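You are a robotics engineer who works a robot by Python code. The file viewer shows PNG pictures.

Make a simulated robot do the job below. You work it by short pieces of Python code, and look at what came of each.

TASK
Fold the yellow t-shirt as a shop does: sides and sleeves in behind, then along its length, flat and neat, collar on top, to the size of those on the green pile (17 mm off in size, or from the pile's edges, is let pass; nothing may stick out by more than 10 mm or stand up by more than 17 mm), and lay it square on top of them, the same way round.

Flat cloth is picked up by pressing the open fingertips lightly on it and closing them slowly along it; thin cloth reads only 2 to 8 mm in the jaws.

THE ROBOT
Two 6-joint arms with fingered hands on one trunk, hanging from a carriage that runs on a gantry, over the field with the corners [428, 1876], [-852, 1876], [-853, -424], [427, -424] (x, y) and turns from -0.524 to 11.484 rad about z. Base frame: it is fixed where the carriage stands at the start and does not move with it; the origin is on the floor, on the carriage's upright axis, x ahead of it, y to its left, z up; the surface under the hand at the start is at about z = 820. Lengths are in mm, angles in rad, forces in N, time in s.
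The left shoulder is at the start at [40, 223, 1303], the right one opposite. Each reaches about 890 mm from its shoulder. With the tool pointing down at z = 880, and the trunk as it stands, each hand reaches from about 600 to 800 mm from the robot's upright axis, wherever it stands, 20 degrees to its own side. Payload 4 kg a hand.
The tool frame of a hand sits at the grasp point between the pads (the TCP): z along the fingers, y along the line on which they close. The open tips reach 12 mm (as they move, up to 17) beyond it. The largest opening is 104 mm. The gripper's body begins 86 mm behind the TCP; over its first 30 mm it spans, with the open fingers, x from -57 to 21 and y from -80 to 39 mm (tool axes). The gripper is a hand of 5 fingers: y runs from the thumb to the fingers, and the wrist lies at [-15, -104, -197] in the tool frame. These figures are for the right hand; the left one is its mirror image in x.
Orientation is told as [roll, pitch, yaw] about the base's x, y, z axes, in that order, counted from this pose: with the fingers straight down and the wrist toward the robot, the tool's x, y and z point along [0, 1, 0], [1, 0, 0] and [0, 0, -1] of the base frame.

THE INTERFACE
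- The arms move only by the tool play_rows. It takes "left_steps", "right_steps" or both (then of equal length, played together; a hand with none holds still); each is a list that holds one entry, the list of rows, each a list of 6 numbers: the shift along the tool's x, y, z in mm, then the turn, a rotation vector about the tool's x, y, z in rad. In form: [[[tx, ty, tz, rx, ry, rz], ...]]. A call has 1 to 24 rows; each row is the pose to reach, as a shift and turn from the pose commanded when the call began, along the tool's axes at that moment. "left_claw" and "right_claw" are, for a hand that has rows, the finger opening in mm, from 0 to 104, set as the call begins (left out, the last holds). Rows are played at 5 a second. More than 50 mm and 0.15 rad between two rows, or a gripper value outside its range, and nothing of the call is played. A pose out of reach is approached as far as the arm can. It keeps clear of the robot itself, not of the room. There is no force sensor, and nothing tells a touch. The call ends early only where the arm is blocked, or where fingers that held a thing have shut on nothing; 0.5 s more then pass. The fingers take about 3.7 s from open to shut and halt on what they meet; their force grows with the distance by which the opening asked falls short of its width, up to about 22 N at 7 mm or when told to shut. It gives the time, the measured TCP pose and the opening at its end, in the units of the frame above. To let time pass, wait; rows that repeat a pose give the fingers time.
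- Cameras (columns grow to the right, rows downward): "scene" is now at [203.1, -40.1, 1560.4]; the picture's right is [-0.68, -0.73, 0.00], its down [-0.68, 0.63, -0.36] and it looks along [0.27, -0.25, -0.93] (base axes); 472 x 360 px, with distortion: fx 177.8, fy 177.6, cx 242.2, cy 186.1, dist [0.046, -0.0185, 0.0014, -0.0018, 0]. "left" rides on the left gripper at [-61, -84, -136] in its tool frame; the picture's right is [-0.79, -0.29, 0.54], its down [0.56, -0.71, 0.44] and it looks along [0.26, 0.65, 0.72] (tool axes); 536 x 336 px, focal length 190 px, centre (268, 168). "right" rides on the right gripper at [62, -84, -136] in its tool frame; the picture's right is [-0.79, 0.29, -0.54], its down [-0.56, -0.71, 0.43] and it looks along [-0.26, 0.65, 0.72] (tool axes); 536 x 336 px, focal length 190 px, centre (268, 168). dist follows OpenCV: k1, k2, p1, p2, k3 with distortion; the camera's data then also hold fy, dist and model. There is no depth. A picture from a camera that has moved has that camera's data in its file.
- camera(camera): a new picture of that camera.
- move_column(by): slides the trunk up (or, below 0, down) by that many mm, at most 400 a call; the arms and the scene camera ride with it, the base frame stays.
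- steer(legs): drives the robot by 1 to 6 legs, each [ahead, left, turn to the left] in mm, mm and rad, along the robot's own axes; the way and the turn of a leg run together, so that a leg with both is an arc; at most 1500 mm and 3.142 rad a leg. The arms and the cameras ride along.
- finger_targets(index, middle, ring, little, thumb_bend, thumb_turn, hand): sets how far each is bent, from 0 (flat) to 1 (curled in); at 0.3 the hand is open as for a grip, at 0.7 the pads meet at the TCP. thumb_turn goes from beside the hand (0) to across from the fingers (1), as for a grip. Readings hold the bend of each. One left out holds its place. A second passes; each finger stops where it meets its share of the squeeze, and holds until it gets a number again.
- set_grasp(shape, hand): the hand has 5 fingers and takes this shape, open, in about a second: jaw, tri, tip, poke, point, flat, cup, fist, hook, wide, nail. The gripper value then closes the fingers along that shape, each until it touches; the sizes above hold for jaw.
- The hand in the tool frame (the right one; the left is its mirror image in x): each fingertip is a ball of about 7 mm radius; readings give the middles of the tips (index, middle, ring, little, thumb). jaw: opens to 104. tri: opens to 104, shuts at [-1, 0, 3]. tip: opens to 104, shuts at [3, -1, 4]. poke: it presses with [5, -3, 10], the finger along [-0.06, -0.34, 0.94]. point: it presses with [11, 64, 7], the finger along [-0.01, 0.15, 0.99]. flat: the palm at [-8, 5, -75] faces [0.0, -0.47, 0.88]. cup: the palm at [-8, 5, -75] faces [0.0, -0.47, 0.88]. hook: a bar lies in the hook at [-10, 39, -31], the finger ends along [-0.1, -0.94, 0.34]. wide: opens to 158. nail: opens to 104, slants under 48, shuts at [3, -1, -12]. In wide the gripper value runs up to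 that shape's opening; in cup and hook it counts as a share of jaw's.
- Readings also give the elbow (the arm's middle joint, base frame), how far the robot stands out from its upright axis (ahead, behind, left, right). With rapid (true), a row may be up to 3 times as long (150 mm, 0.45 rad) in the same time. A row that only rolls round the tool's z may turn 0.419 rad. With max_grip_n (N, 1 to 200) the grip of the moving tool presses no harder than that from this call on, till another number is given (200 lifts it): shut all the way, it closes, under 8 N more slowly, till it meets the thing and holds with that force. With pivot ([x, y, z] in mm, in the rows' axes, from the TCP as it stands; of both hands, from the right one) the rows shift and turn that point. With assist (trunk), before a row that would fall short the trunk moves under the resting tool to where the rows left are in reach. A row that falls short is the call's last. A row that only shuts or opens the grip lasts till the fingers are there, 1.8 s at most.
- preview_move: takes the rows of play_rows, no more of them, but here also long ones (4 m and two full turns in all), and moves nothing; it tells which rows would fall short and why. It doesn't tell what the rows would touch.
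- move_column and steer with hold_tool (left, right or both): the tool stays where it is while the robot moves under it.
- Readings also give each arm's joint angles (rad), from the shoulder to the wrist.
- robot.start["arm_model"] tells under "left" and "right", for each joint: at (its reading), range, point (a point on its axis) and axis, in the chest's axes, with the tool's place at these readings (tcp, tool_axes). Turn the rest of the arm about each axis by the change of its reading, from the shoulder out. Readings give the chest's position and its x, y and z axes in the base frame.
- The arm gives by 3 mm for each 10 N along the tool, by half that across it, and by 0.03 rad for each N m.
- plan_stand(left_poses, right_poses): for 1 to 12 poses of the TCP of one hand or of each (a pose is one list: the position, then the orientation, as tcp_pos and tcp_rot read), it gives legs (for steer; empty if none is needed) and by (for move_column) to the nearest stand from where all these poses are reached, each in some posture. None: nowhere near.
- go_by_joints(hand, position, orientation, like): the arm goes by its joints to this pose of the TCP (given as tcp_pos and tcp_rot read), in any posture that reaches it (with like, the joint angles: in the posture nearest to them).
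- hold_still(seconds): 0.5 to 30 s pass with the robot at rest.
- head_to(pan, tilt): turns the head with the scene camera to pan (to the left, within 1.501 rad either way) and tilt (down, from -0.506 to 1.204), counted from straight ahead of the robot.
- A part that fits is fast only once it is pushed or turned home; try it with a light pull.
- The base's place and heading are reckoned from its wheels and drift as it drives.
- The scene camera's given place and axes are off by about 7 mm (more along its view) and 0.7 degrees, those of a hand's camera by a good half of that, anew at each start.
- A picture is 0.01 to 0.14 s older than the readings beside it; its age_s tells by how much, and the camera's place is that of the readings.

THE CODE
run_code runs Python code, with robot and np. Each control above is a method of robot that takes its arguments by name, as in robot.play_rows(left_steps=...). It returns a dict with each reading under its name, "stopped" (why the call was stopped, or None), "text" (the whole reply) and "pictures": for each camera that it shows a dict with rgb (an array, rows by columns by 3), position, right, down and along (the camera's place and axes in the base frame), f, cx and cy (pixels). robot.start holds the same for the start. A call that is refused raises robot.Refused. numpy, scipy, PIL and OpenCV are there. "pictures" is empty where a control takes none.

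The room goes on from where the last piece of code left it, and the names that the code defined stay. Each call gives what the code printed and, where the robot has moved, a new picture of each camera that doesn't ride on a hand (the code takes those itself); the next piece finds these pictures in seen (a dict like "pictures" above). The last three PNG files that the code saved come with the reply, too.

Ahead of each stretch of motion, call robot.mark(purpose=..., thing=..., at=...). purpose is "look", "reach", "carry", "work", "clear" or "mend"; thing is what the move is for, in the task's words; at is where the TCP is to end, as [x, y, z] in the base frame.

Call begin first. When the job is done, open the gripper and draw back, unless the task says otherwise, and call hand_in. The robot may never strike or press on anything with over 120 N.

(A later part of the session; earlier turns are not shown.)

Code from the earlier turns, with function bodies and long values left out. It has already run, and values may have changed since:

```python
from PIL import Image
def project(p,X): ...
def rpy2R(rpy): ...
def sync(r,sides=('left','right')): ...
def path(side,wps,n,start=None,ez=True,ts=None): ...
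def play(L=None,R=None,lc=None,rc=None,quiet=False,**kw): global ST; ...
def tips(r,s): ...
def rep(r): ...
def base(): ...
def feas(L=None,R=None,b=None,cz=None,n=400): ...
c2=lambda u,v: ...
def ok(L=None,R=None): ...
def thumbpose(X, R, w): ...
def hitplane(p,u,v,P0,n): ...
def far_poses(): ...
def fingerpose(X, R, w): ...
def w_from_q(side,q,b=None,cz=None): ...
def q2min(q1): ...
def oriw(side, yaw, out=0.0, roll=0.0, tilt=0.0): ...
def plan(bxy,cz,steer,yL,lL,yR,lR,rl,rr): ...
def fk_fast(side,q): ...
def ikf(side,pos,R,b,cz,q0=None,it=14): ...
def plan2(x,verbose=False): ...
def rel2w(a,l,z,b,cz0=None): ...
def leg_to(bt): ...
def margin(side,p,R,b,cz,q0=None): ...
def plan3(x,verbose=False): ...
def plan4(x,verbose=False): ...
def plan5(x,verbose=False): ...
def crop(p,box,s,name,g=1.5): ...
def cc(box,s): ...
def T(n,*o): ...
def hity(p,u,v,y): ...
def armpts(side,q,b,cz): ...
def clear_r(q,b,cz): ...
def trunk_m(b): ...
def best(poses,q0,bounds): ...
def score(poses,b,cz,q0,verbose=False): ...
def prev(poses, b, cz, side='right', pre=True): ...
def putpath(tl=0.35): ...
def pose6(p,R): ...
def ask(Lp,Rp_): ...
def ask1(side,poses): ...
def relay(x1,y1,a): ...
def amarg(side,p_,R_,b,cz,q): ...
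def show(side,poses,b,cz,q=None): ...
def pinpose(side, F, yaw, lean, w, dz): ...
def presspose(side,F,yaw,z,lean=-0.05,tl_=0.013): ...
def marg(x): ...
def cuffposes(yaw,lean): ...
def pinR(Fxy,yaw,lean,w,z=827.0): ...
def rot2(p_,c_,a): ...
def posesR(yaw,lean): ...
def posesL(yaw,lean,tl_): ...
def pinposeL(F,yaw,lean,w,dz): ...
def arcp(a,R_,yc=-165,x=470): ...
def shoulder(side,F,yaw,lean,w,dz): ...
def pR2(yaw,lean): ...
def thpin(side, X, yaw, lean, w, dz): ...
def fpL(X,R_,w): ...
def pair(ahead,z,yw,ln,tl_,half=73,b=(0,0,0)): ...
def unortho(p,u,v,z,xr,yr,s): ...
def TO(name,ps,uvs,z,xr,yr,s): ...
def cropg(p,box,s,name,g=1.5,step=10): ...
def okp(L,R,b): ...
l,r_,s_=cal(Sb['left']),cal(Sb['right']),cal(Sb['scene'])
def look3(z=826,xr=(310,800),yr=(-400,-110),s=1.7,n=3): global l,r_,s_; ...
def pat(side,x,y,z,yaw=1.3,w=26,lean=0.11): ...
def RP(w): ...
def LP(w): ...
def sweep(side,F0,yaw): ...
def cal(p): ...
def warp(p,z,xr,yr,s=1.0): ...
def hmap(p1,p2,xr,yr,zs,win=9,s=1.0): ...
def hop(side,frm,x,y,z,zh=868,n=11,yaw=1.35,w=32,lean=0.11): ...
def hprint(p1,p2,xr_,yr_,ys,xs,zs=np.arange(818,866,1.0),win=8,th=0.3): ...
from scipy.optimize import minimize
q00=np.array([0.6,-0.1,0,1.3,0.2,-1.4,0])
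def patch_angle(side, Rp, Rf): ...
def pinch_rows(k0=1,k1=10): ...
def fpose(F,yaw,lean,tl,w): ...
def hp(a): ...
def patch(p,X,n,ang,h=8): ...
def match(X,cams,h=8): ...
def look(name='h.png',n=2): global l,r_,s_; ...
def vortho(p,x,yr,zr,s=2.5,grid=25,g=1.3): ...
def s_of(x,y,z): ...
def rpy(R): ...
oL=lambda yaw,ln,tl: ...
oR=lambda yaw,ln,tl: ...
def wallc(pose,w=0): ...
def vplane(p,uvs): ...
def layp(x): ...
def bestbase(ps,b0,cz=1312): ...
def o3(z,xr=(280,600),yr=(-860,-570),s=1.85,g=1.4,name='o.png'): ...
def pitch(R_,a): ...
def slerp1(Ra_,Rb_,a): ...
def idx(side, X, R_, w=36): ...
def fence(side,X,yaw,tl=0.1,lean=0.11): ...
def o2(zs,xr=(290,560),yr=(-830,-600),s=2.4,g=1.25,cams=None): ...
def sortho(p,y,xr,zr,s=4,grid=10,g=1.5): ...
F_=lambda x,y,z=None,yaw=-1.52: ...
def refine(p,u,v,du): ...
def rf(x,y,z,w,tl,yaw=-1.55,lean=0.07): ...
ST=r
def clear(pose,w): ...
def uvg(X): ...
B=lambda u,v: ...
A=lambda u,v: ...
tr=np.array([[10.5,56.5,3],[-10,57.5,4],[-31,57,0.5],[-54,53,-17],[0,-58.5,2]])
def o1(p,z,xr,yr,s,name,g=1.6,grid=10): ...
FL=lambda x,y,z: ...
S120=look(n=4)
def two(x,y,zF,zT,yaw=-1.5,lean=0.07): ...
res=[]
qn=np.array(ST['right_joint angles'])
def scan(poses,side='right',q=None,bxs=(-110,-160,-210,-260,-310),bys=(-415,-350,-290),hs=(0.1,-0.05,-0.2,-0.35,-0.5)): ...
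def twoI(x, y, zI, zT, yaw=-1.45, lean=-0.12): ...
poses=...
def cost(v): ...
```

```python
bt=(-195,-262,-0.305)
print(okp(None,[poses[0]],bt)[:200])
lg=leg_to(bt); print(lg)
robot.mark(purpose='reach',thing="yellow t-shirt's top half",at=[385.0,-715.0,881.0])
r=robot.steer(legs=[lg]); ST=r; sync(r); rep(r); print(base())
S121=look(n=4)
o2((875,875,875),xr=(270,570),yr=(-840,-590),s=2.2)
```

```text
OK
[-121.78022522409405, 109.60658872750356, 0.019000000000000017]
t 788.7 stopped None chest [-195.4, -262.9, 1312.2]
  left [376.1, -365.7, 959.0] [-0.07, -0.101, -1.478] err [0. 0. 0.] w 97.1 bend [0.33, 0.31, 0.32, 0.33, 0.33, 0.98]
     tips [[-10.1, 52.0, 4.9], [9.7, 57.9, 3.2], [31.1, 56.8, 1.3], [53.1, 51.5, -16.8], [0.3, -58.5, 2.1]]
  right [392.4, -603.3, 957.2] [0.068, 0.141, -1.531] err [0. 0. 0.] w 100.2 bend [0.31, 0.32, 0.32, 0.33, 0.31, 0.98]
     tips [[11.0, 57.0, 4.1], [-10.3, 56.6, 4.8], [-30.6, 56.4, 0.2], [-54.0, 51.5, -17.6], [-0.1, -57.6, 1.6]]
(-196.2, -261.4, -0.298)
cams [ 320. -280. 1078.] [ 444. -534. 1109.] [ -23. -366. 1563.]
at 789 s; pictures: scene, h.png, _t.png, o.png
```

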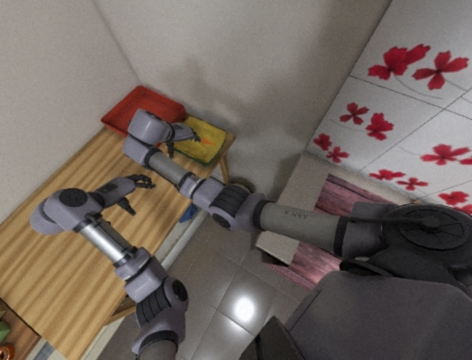

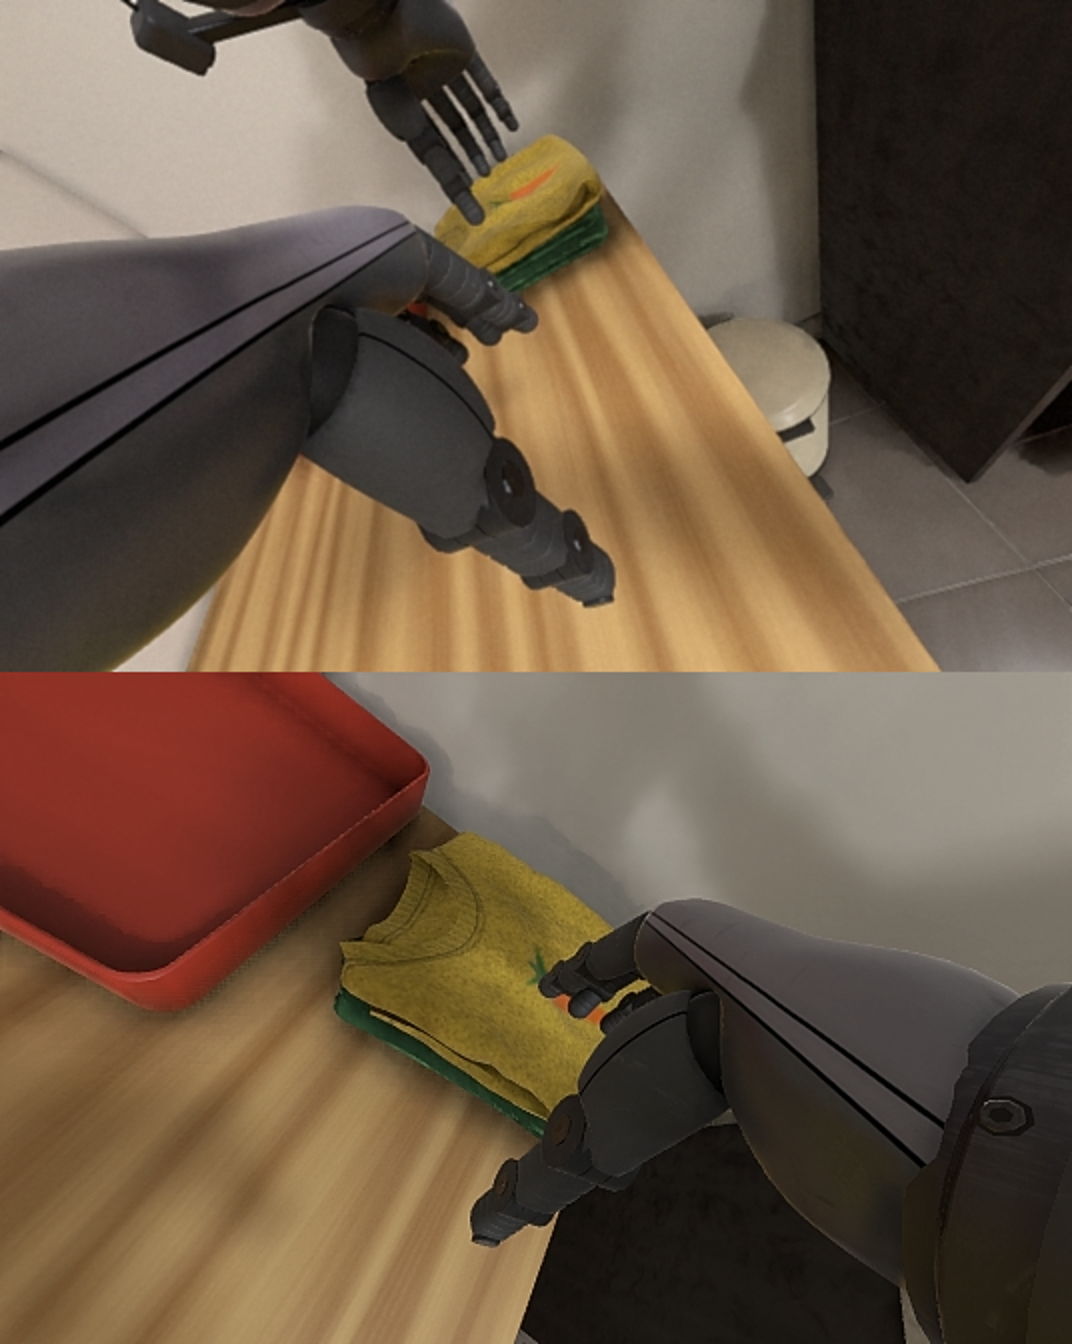

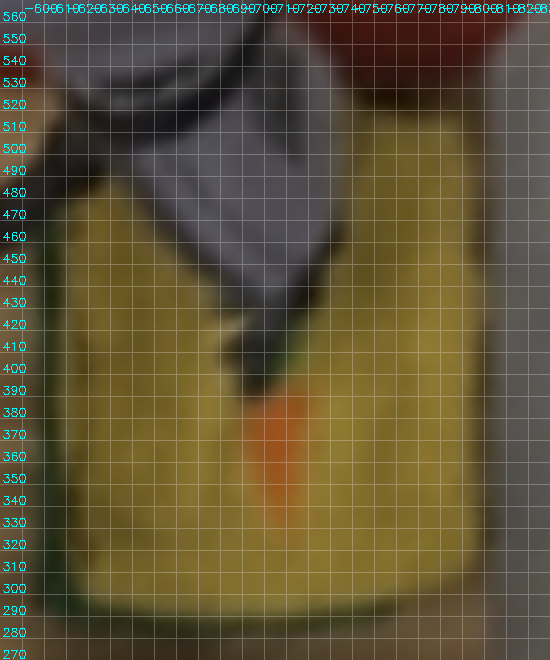

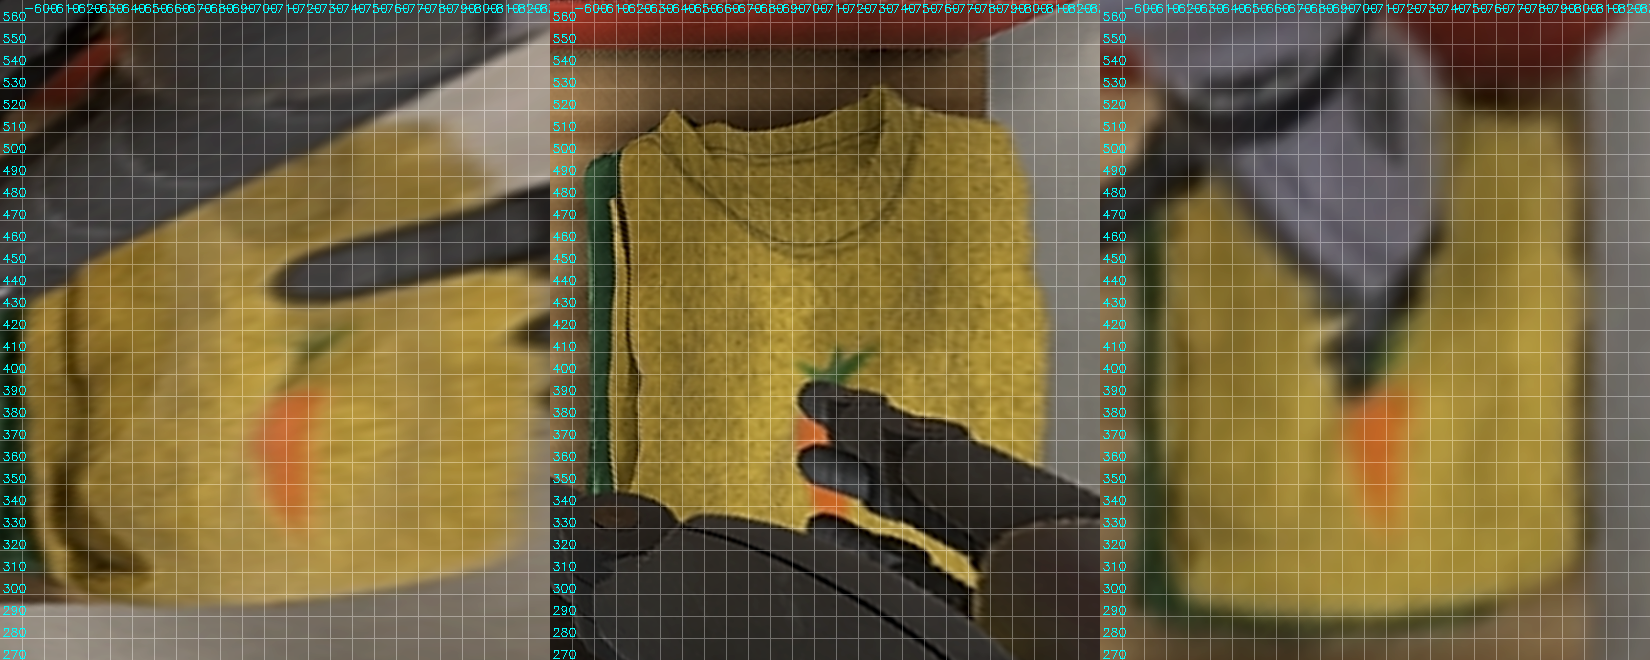

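```python
r20=cal(S120['right']); l20=cal(S120['left'])
hprint(r20,r_,(290,540),(-815,-615),range(-635,-810,-15),range(520,340,-12),zs=np.arange(860,905,1.0),win=7,th=0.35)
hprint(l20,r_,(330,520),(-700,-600),range(-616,-660,-4),range(500,340,-12),zs=np.arange(850,895,1.0),win=5,th=0.5)
cropg(r_,(160,150,300,245),9,'a.png',g=1.8)
cropg(l20,(240,90,400,205),8,'b.png',g=1.3)
```

```text
x\y   -635  -650  -665  -680  -695  -710  -725  -740  -755  -770  -785  -800
 520     .     .   867   867   866   865   865   863   867   867   869     .
 508     .     .   866   866   866   866   866   872   873   872   869     .
 496   865     .   860     .   870   869   868   874   875   876   878   879
 484   863   860   860   882     .     .   880   878   877   881   881   880
 472   861   860   885   883   882   882   882   881   881   883   883   880
 460   860     .   885   884   882   882   883   884     .   883   884   881
 448     .   900     .   883   881     .     .     .     .   884     .   880
 436     .   884     .     .   873     .     .   874     .     .     .     .
 424     .   887     .   884     .     .     .     .     .     .     .     .
 412     .     .     .   884     .   883     .     .     .     .     .     .
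 400     .     .     .     .     .     .   892     .     .     .     .     .
 388     .     .   893     .     .     .     .     .     .     .     .     .
 376     .     .     .     .     .     .     .     .     .     .     .     .
 364     .     .     .     .     .     .     .     .     .     .     .     .
 352     .     .     .     .     .     .     .     .   860     .     .     .
x\y   -616  -620  -624  -628  -632  -636  -640  -644  -648  -652  -656
 500     .     .     .   867   867   867   865     .     .     .     .
 488     .   869   870   870   871   871     .     .     .     .     .
 476     .     .   873   873   873   873     .     .     .     .   868
 464     .     .   872   873   873   873     .     .     .     .     .
 452   887   860   860   872   873   873     .     .     .     .     .
 440   888   888   860   859   872   872     .     .     .     .     .
 428   889   860   860   859   872   872     .     .     .     .     .
 416   860   860   860   872   872   873     .     .     .     .     .
 404   859   859   859   872   872   872     .     .     .     .     .
 392   861   861   862   874   874   874   874     .     .     .     .
 380   864   864   864   876   876   876     .     .     .     .     .
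 368   865   865   864   874   874   874     .     .     .     .     .
 356   865   865   865   865   872   873   872     .     .     .     .
 344   865   864     .     .     .     .     .     .     .     .     .
at 789 s; pictures: a.png, b.png
```

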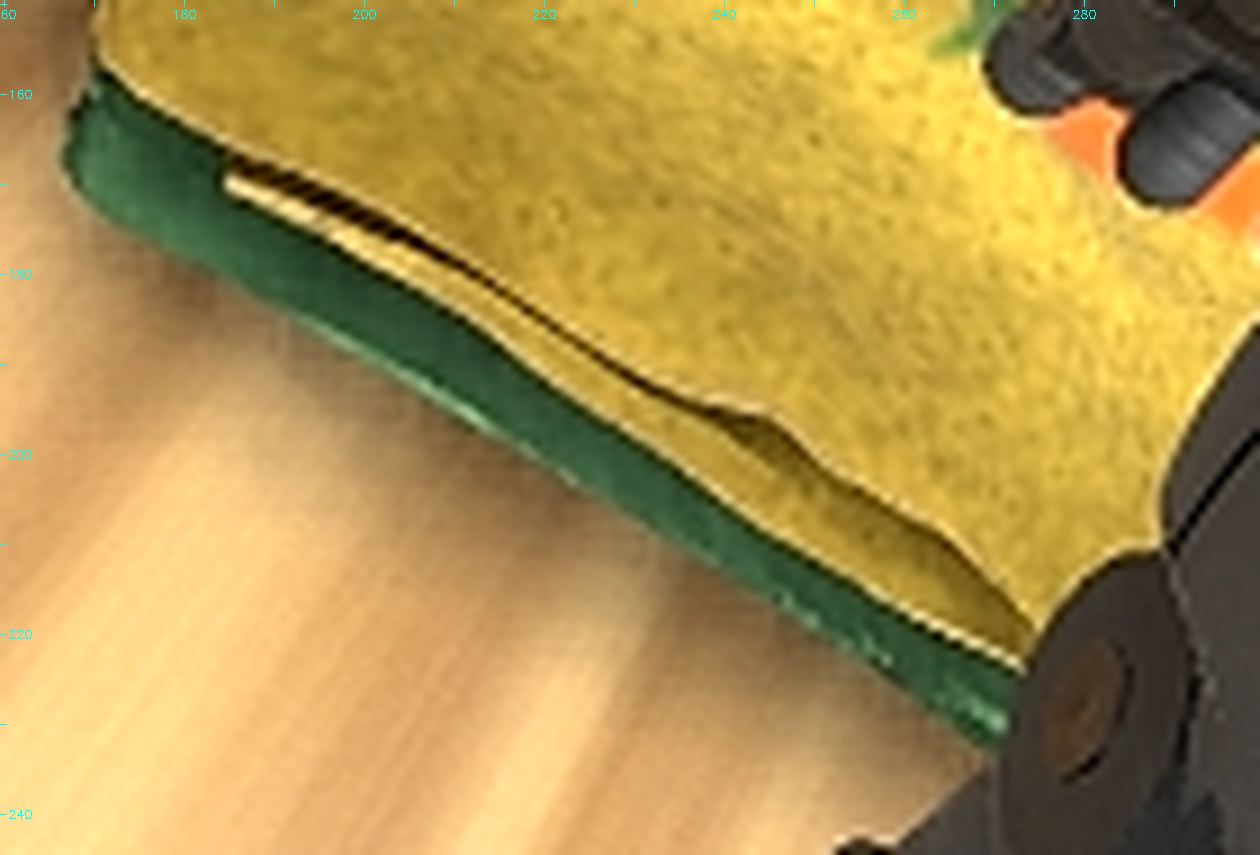

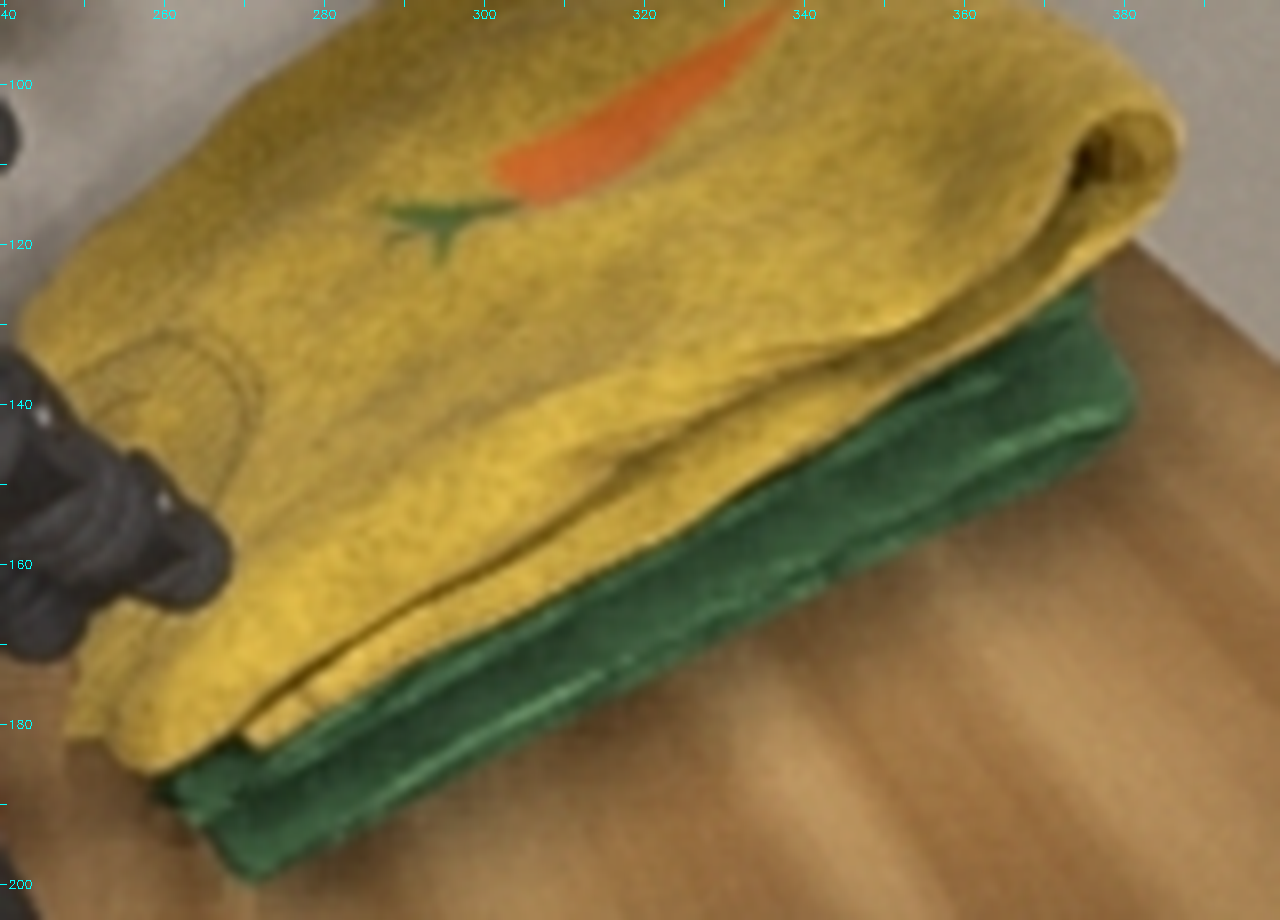

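```python
D0=two(392,-715,905,905,-1.5,0.09); D1=two(390,-715,877.5,877,-1.5,0.09); D2=two(369,-715,877.5,877,-1.5,0.09)
R1=path('right',[two(392,-700,925,930,-1.51,0.09),D0,D1],14,ts=[0,0.5,0.72,1])
for tgt in [((430,-450,960),-1.4),((420,-440,965),-1.35),((420,-420,965),-1.35),((400,-430,960),-1.3)]:
    Lt=(np.array(tgt[0],float),oL(tgt[1],0.07,0.1))
    L1=path('left',[Lt],14)
    t=feas(L1+[Lt]*9,R1+path('right',[D2],9,start=D1)); print(tgt,t[:220])
```

```text
((430, -450, 960), -1.4) every row is in reach
((420, -440, 965), -1.35) every row is in reach
((420, -420, 965), -1.35) every row is in reach
((400, -430, 960), -1.3) every row is in reach
at 789 s; pictures: scene
```

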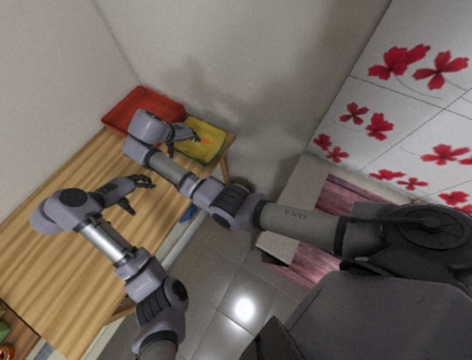

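```python
def pred(p,side,pose):
    p0=np.array(ST[side+'_tcp_pos']); R0=rpy2R(ST[side+'_tcp_rot']); M=pose[1]@R0.T
    q=dict(p); q['position']=pose[0]+M@(np.array(p['position'])-p0)
    for k in ('right','down','along'): q[k]=M@np.array(p[k])
    return q
pts=np.array([[530,-650,868],[508,-622,868],[487,-622,862],[290,-628,877],[530,-750,868]],float)
for tgt in [((430,-450,960),-1.4,0.1),((450,-460,960),-1.3,0.1),((440,-470,950),-1.25,0.1),((450,-480,940),-1.3,0.1),((430,-470,940),-1.2,0.1),((460,-470,950),-1.4,0.1)]:
    Lt=(np.array(tgt[0],float),oL(tgt[1],0.07,tgt[2]))
    print(tgt,np.round(project(pred(l,'left',Lt),pts)).tolist(),feas(path('left',[Lt],14)+[Lt]*9,R1+path('right',[D2],9,start=D1))[:120])
```

```text
((430, -450, 960), -1.4, 0.1) [[239.0, 155.0], [248.0, 160.0], [259.0, 157.0], [364.0, 92.0], [239.0, 125.0]] every row is in reach
((450, -460, 960), -1.3, 0.1) [[255.0, 147.0], [265.0, 153.0], [277.0, 151.0], [401.0, 86.0], [256.0, 116.0]] every row is in reach
((440, -470, 950), -1.25, 0.1) [[251.0, 146.0], [261.0, 153.0], [273.0, 151.0], [405.0, 88.0], [255.0, 113.0]] every row is in reach
((450, -480, 940), -1.3, 0.1) [[248.0, 148.0], [258.0, 155.0], [271.0, 152.0], [407.0, 81.0], [251.0, 115.0]] every row is in reach
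((430, -470, 940), -1.2, 0.1) [[248.0, 141.0], [256.0, 149.0], [269.0, 147.0], [405.0, 85.0], [254.0, 108.0]] every row is in reach
((460, -470, 950), -1.4, 0.1) [[248.0, 152.0], [259.0, 157.0], [272.0, 154.0], [392.0, 80.0], [247.0, 121.0]] every row is in reach
at 789 s; pictures: scene
```

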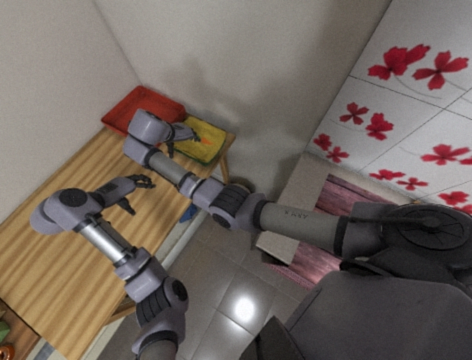

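```python
for tgt in [((470,-470,940),-1.2,0.1),((450,-470,930),-1.1,0.1),((450,-470,930),-1.15,0.0),((460,-480,925),-1.2,0.0),((440,-460,920),-1.1,0.0),((475,-470,930),-1.3,0.0)]:
    Lt=(np.array(tgt[0],float),oL(tgt[1],0.07,tgt[2]))
    print(tgt,np.round(project(pred(l,'left',Lt),pts)).tolist(),feas(path('left',[Lt],14)+[Lt]*9,R1+path('right',[D2],9,start=D1))[:120])
```

```text
((470, -470, 940), -1.2, 0.1) [[267.0, 134.0], [277.0, 141.0], [290.0, 139.0], [448.0, 69.0], [270.0, 100.0]] every row is in reach
((450, -470, 930), -1.1, 0.1) [[263.0, 127.0], [272.0, 136.0], [285.0, 135.0], [451.0, 70.0], [271.0, 93.0]] every row is in reach
((450, -470, 930), -1.15, 0.0) [[252.0, 121.0], [261.0, 130.0], [275.0, 128.0], [434.0, 62.0], [257.0, 84.0]] every row is in reach
((460, -480, 925), -1.2, 0.0) [[250.0, 125.0], [260.0, 134.0], [275.0, 132.0], [439.0, 57.0], [254.0, 87.0]] every row is in reach
((440, -460, 920), -1.1, 0.0) [[249.0, 111.0], [258.0, 120.0], [271.0, 119.0], [433.0, 52.0], [257.0, 74.0]] every row is in reach
((475, -470, 930), -1.3, 0.0) [[250.0, 126.0], [262.0, 133.0], [276.0, 130.0], [425.0, 49.0], [250.0, 91.0]] left hand would fall short: row 14, 15, 16, 17, 18, 19, 20, 21, 22, 23 (row 14: the arm is stretched; short by 6.0 mm an
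at 789 s; pictures: scene
```

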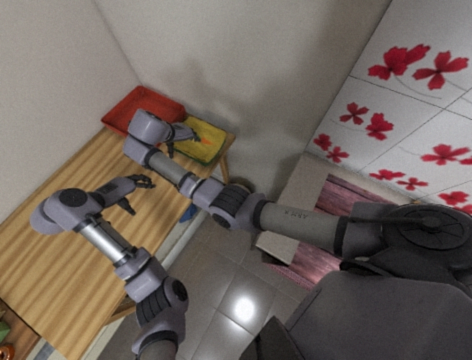

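```python
Lv=(np.array([465,-470,940.]),oL(-1.17,0.07,0.1))
L1=path('left',[Lv],14); R2=path('right',[D2],9,start=D1)
ok(L1+[Lv]*9,R1+R2)
robot.mark(purpose='reach',thing="yellow t-shirt's top half",at=[float(v) for v in np.round(D1[0])])
play(L1,R1)
print(np.round(tips(ST,'right'),1))
S122=look(n=2); l22,r22=l,r_
robot.mark(purpose='work',thing="yellow t-shirt's top half",at=[float(v) for v in np.round(D2[0])])
play(None,R2)
print(np.round(tips(ST,'right'),1))
S123=look(n=2)
Image.fromarray(np.vstack([sortho(p,-624,(270,550),(810,915),s=4) for p in (l22,l)])).save('c.png')
Image.fromarray(np.hstack([o1(p,870,(280,560),(-830,-600),3,None) for p in (r22,r_)])).save('a.png')
```

```text
t 792.0 stopped None chest [-195.5, -262.6, 1312.3]
  left [464.9, -469.2, 939.9] [-0.072, -0.096, -1.169] err [-0.1  0.8 -0.1] w 97.1 bend [0.33, 0.31, 0.32, 0.33, 0.33, 0.98]
     tips [[-10.1, 52.0, 4.9], [9.7, 57.9, 3.2], [31.1, 56.8, 1.3], [53.1, 51.5, -16.8], [0.3, -58.5, 2.1]]
  right [390.4, -715.2, 882.1] [0.092, -0.028, -1.503] err [ 0.4 -0.2  0.9] w 100.2 bend [0.31, 0.32, 0.32, 0.33, 0.31, 0.98]
     tips [[11.0, 57.0, 4.1], [-10.3, 56.6, 4.8], [-30.6, 56.4, 0.2], [-54.0, 51.5, -17.6], [-0.1, -57.6, 1.6]]
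[[ 405.6 -771.4  880.6]
 [ 384.5 -772.5  878. ]
 [ 363.8 -773.6  880.7]
 [ 338.6 -770.   896.1]
 [ 386.5 -657.8  878.9]]
t 794.4 stopped None chest [-195.4, -262.6, 1312.2]
  left [465.3, -469.4, 940.2] [-0.072, -0.096, -1.169] err [0.3 0.6 0.2] w 97.1 bend [0.33, 0.31, 0.32, 0.33, 0.33, 0.98]
     tips [[-10.1, 52.0, 4.9], [9.7, 57.9, 3.2], [31.1, 56.8, 1.3], [53.1, 51.5, -16.8], [0.3, -58.5, 2.1]]
  right [369.6, -714.7, 882.3] [0.093, -0.026, -1.503] err [0.6 0.3 1.1] w 92.8 bend [0.31, 0.32, 0.32, 0.33, 0.38, 0.98]
     tips [[11.0, 57.0, 4.1], [-10.3, 56.6, 4.8], [-30.6, 56.4, 0.2], [-54.0, 51.5, -17.6], [1.3, -52.7, 3.1]]
[[ 384.8 -770.9  880.7]
 [ 363.7 -772.   878. ]
 [ 343.  -773.1  880.7]
 [ 317.8 -769.5  896.1]
 [ 367.6 -662.1  878. ]]
at 795 s; pictures: scene, c.png, _t.png, a.png
```

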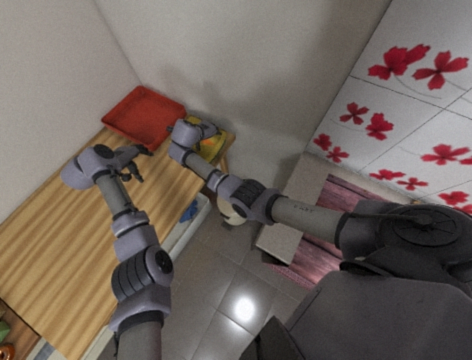

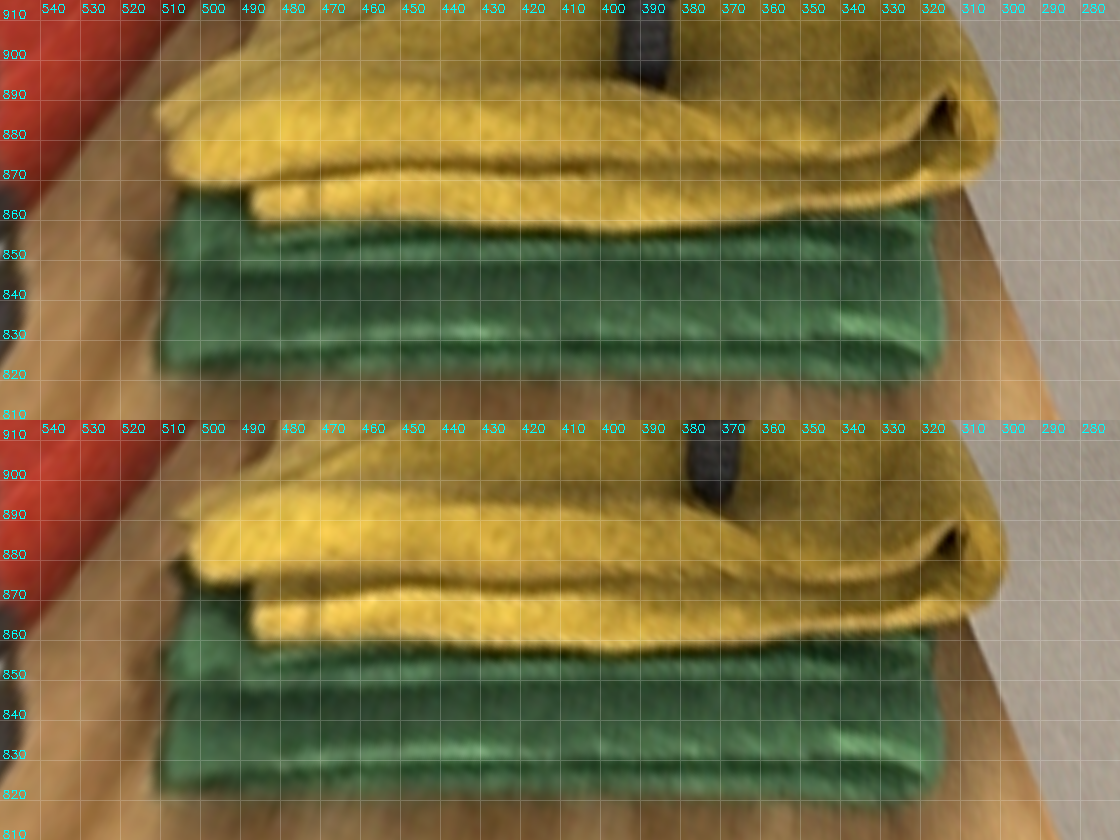

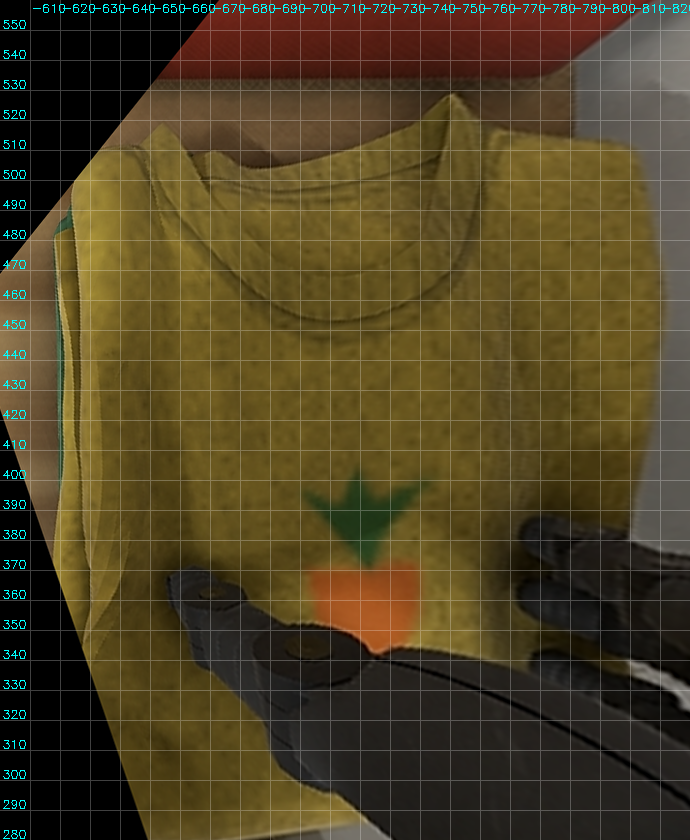

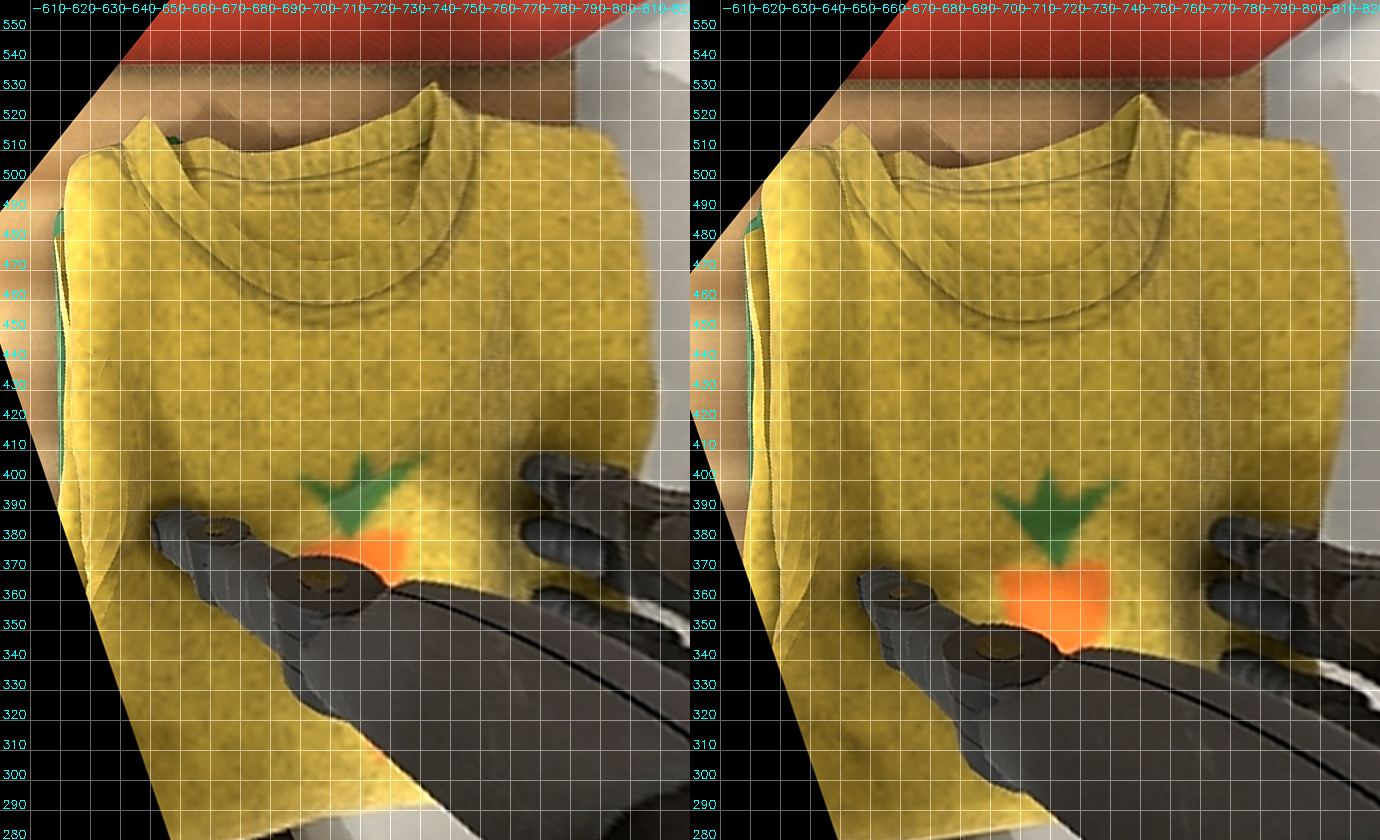

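```python
D3=two(353,-712,877.0,876.5,-1.5,0.07)
R2=path('right',[D3],8)
ok(None,R2); play(None,R2)
print(np.round(tips(ST,'right'),1))
S124=look(n=2)
Image.fromarray(np.vstack([sortho(p,-624,(270,550),(810,915),s=4) for p in (l22,l)])).save('c.png')
Image.fromarray(np.hstack([o1(p,870,(280,560),(-830,-600),3,None) for p in (r22,r_)])).save('a.png')
```

```text
t 799.0 stopped None chest [-195.1, -262.7, 1312.3]
  left [465.7, -469.6, 940.5] [-0.072, -0.098, -1.169] err [0.7 0.4 0.5] w 97.1 bend [0.33, 0.31, 0.32, 0.33, 0.33, 0.98]
     tips [[-10.1, 52.0, 4.9], [9.7, 57.9, 3.2], [31.1, 56.8, 1.3], [53.1, 51.5, -16.8], [0.3, -58.5, 2.1]]
  right [354.0, -711.9, 881.6] [0.068, -0.03, -1.503] err [1.  0.1 1.1] w 93.2 bend [0.31, 0.32, 0.32, 0.33, 0.39, 0.98]
     tips [[11.0, 57.0, 4.1], [-10.3, 56.6, 4.8], [-30.6, 56.4, 0.2], [-54.0, 51.5, -17.6], [1.3, -52.7, 3.1]]
[[ 369.1 -768.1  880. ]
 [ 347.9 -769.2  877.8]
 [ 327.4 -770.3  881. ]
 [ 302.5 -766.6  897. ]
 [ 351.9 -659.3  877. ]]
at 799 s; pictures: scene, c.png, _t.png, a.png
```

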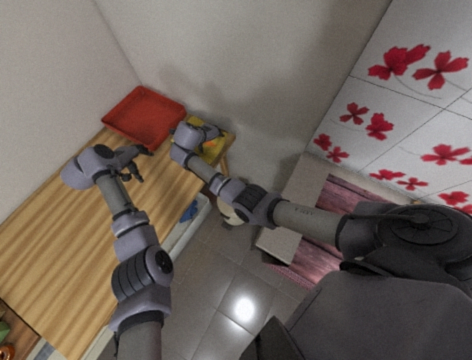

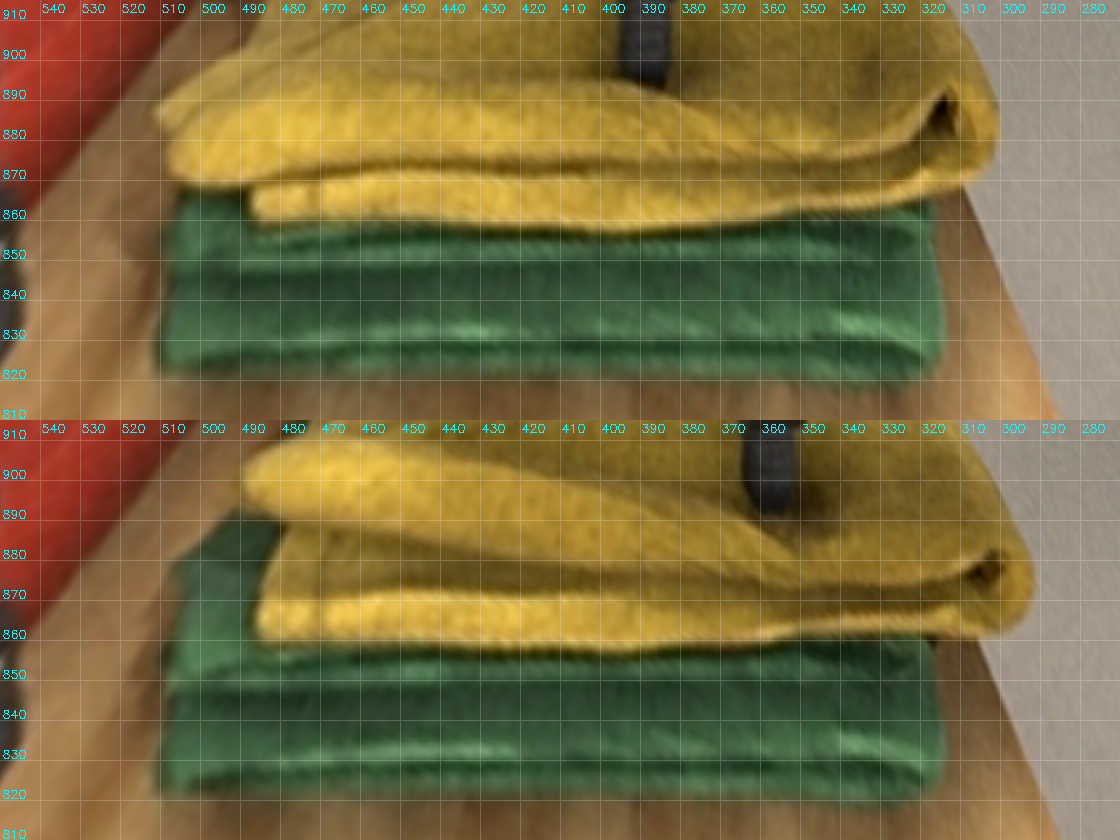

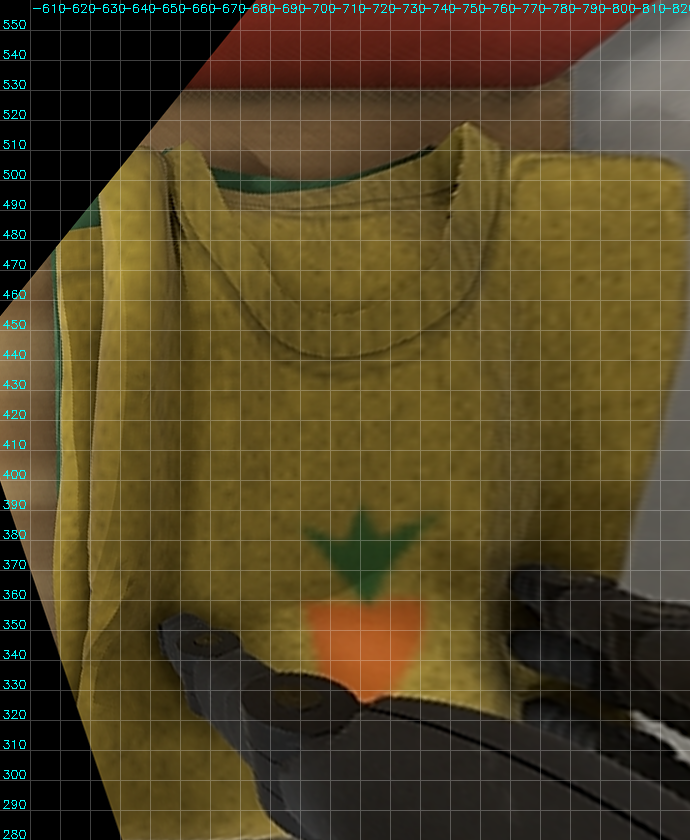

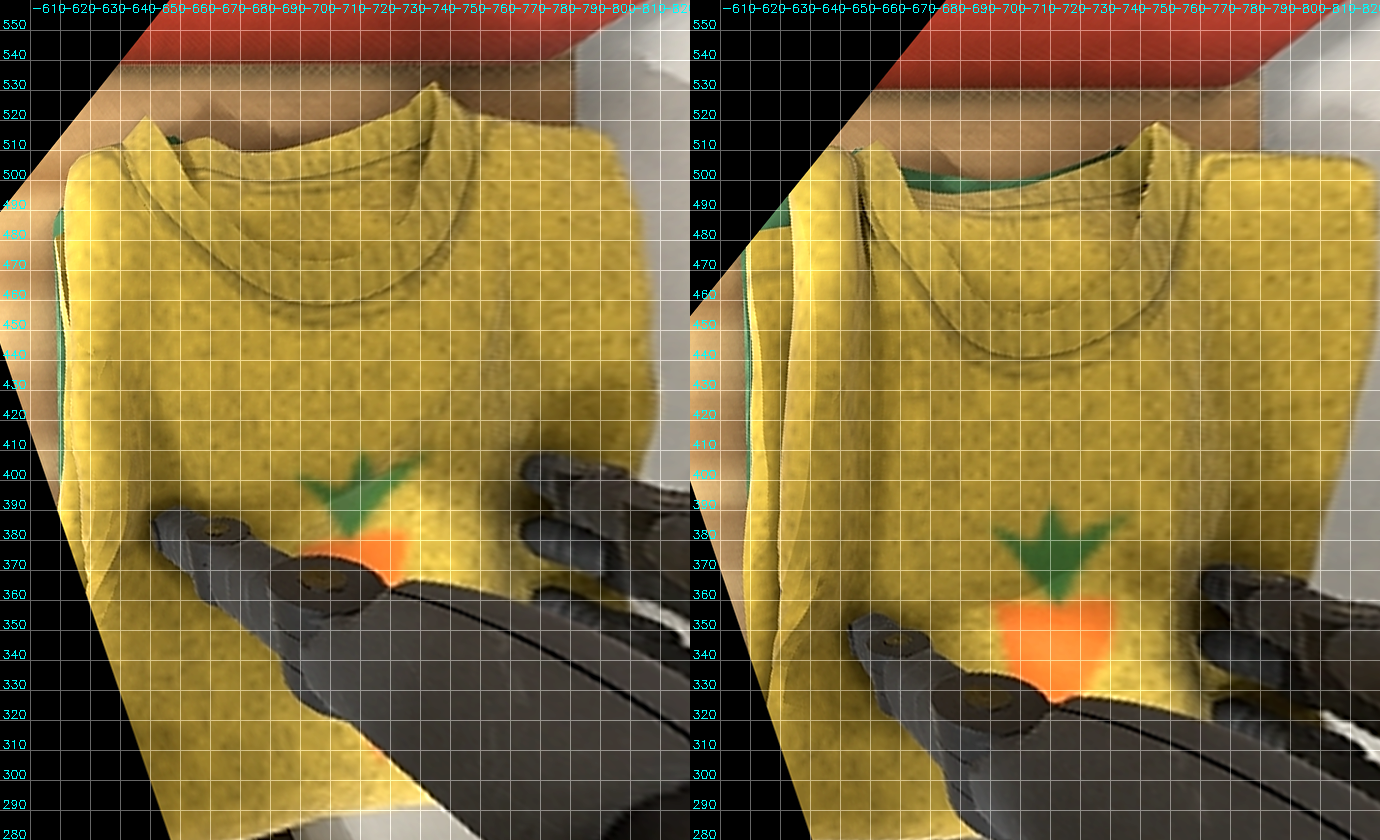

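```python
R2=path('right',[two(352,-712,886,886,-1.5,0.07),two(335,-713,925,925,-1.53,0.0)],11,ts=[0,0.5,1])
ok(None,R2)
robot.mark(purpose='clear',thing="yellow t-shirt",at=[float(v) for v in np.round(R2[-1][0])])
play(None,R2)
S125=look(n=3)
Image.fromarray(np.vstack([sortho(p,-624,(270,550),(810,915),s=4) for p in (l22,l)])).save('c.png')
Image.fromarray(np.hstack([o1(p,870,(270,560),(-830,-600),3,None) for p in (r22,r_)])).save('a.png')
```

```text
t 805.8 stopped None chest [-195.6, -262.5, 1312.2]
  left [465.0, -469.4, 940.0] [-0.072, -0.096, -1.169] err [0.  0.6 0. ] w 97.1 bend [0.33, 0.31, 0.32, 0.33, 0.33, 0.98]
     tips [[-10.1, 52.0, 4.9], [9.7, 57.9, 3.2], [31.1, 56.8, 1.3], [53.1, 51.5, -16.8], [0.3, -58.5, 2.1]]
  right [335.7, -713.3, 928.1] [0.0, -0.021, -1.527] err [ 0.7 -0.3  0. ] w 98.3 bend [0.31, 0.31, 0.32, 0.33, 0.32, 0.98]
     tips [[11.0, 57.0, 4.1], [-10.3, 56.6, 4.8], [-30.6, 56.4, 0.2], [-54.0, 51.5, -17.6], [-0.3, -58.3, 2.7]]
at 806 s; pictures: scene, c.png, _t.png, a.png
```

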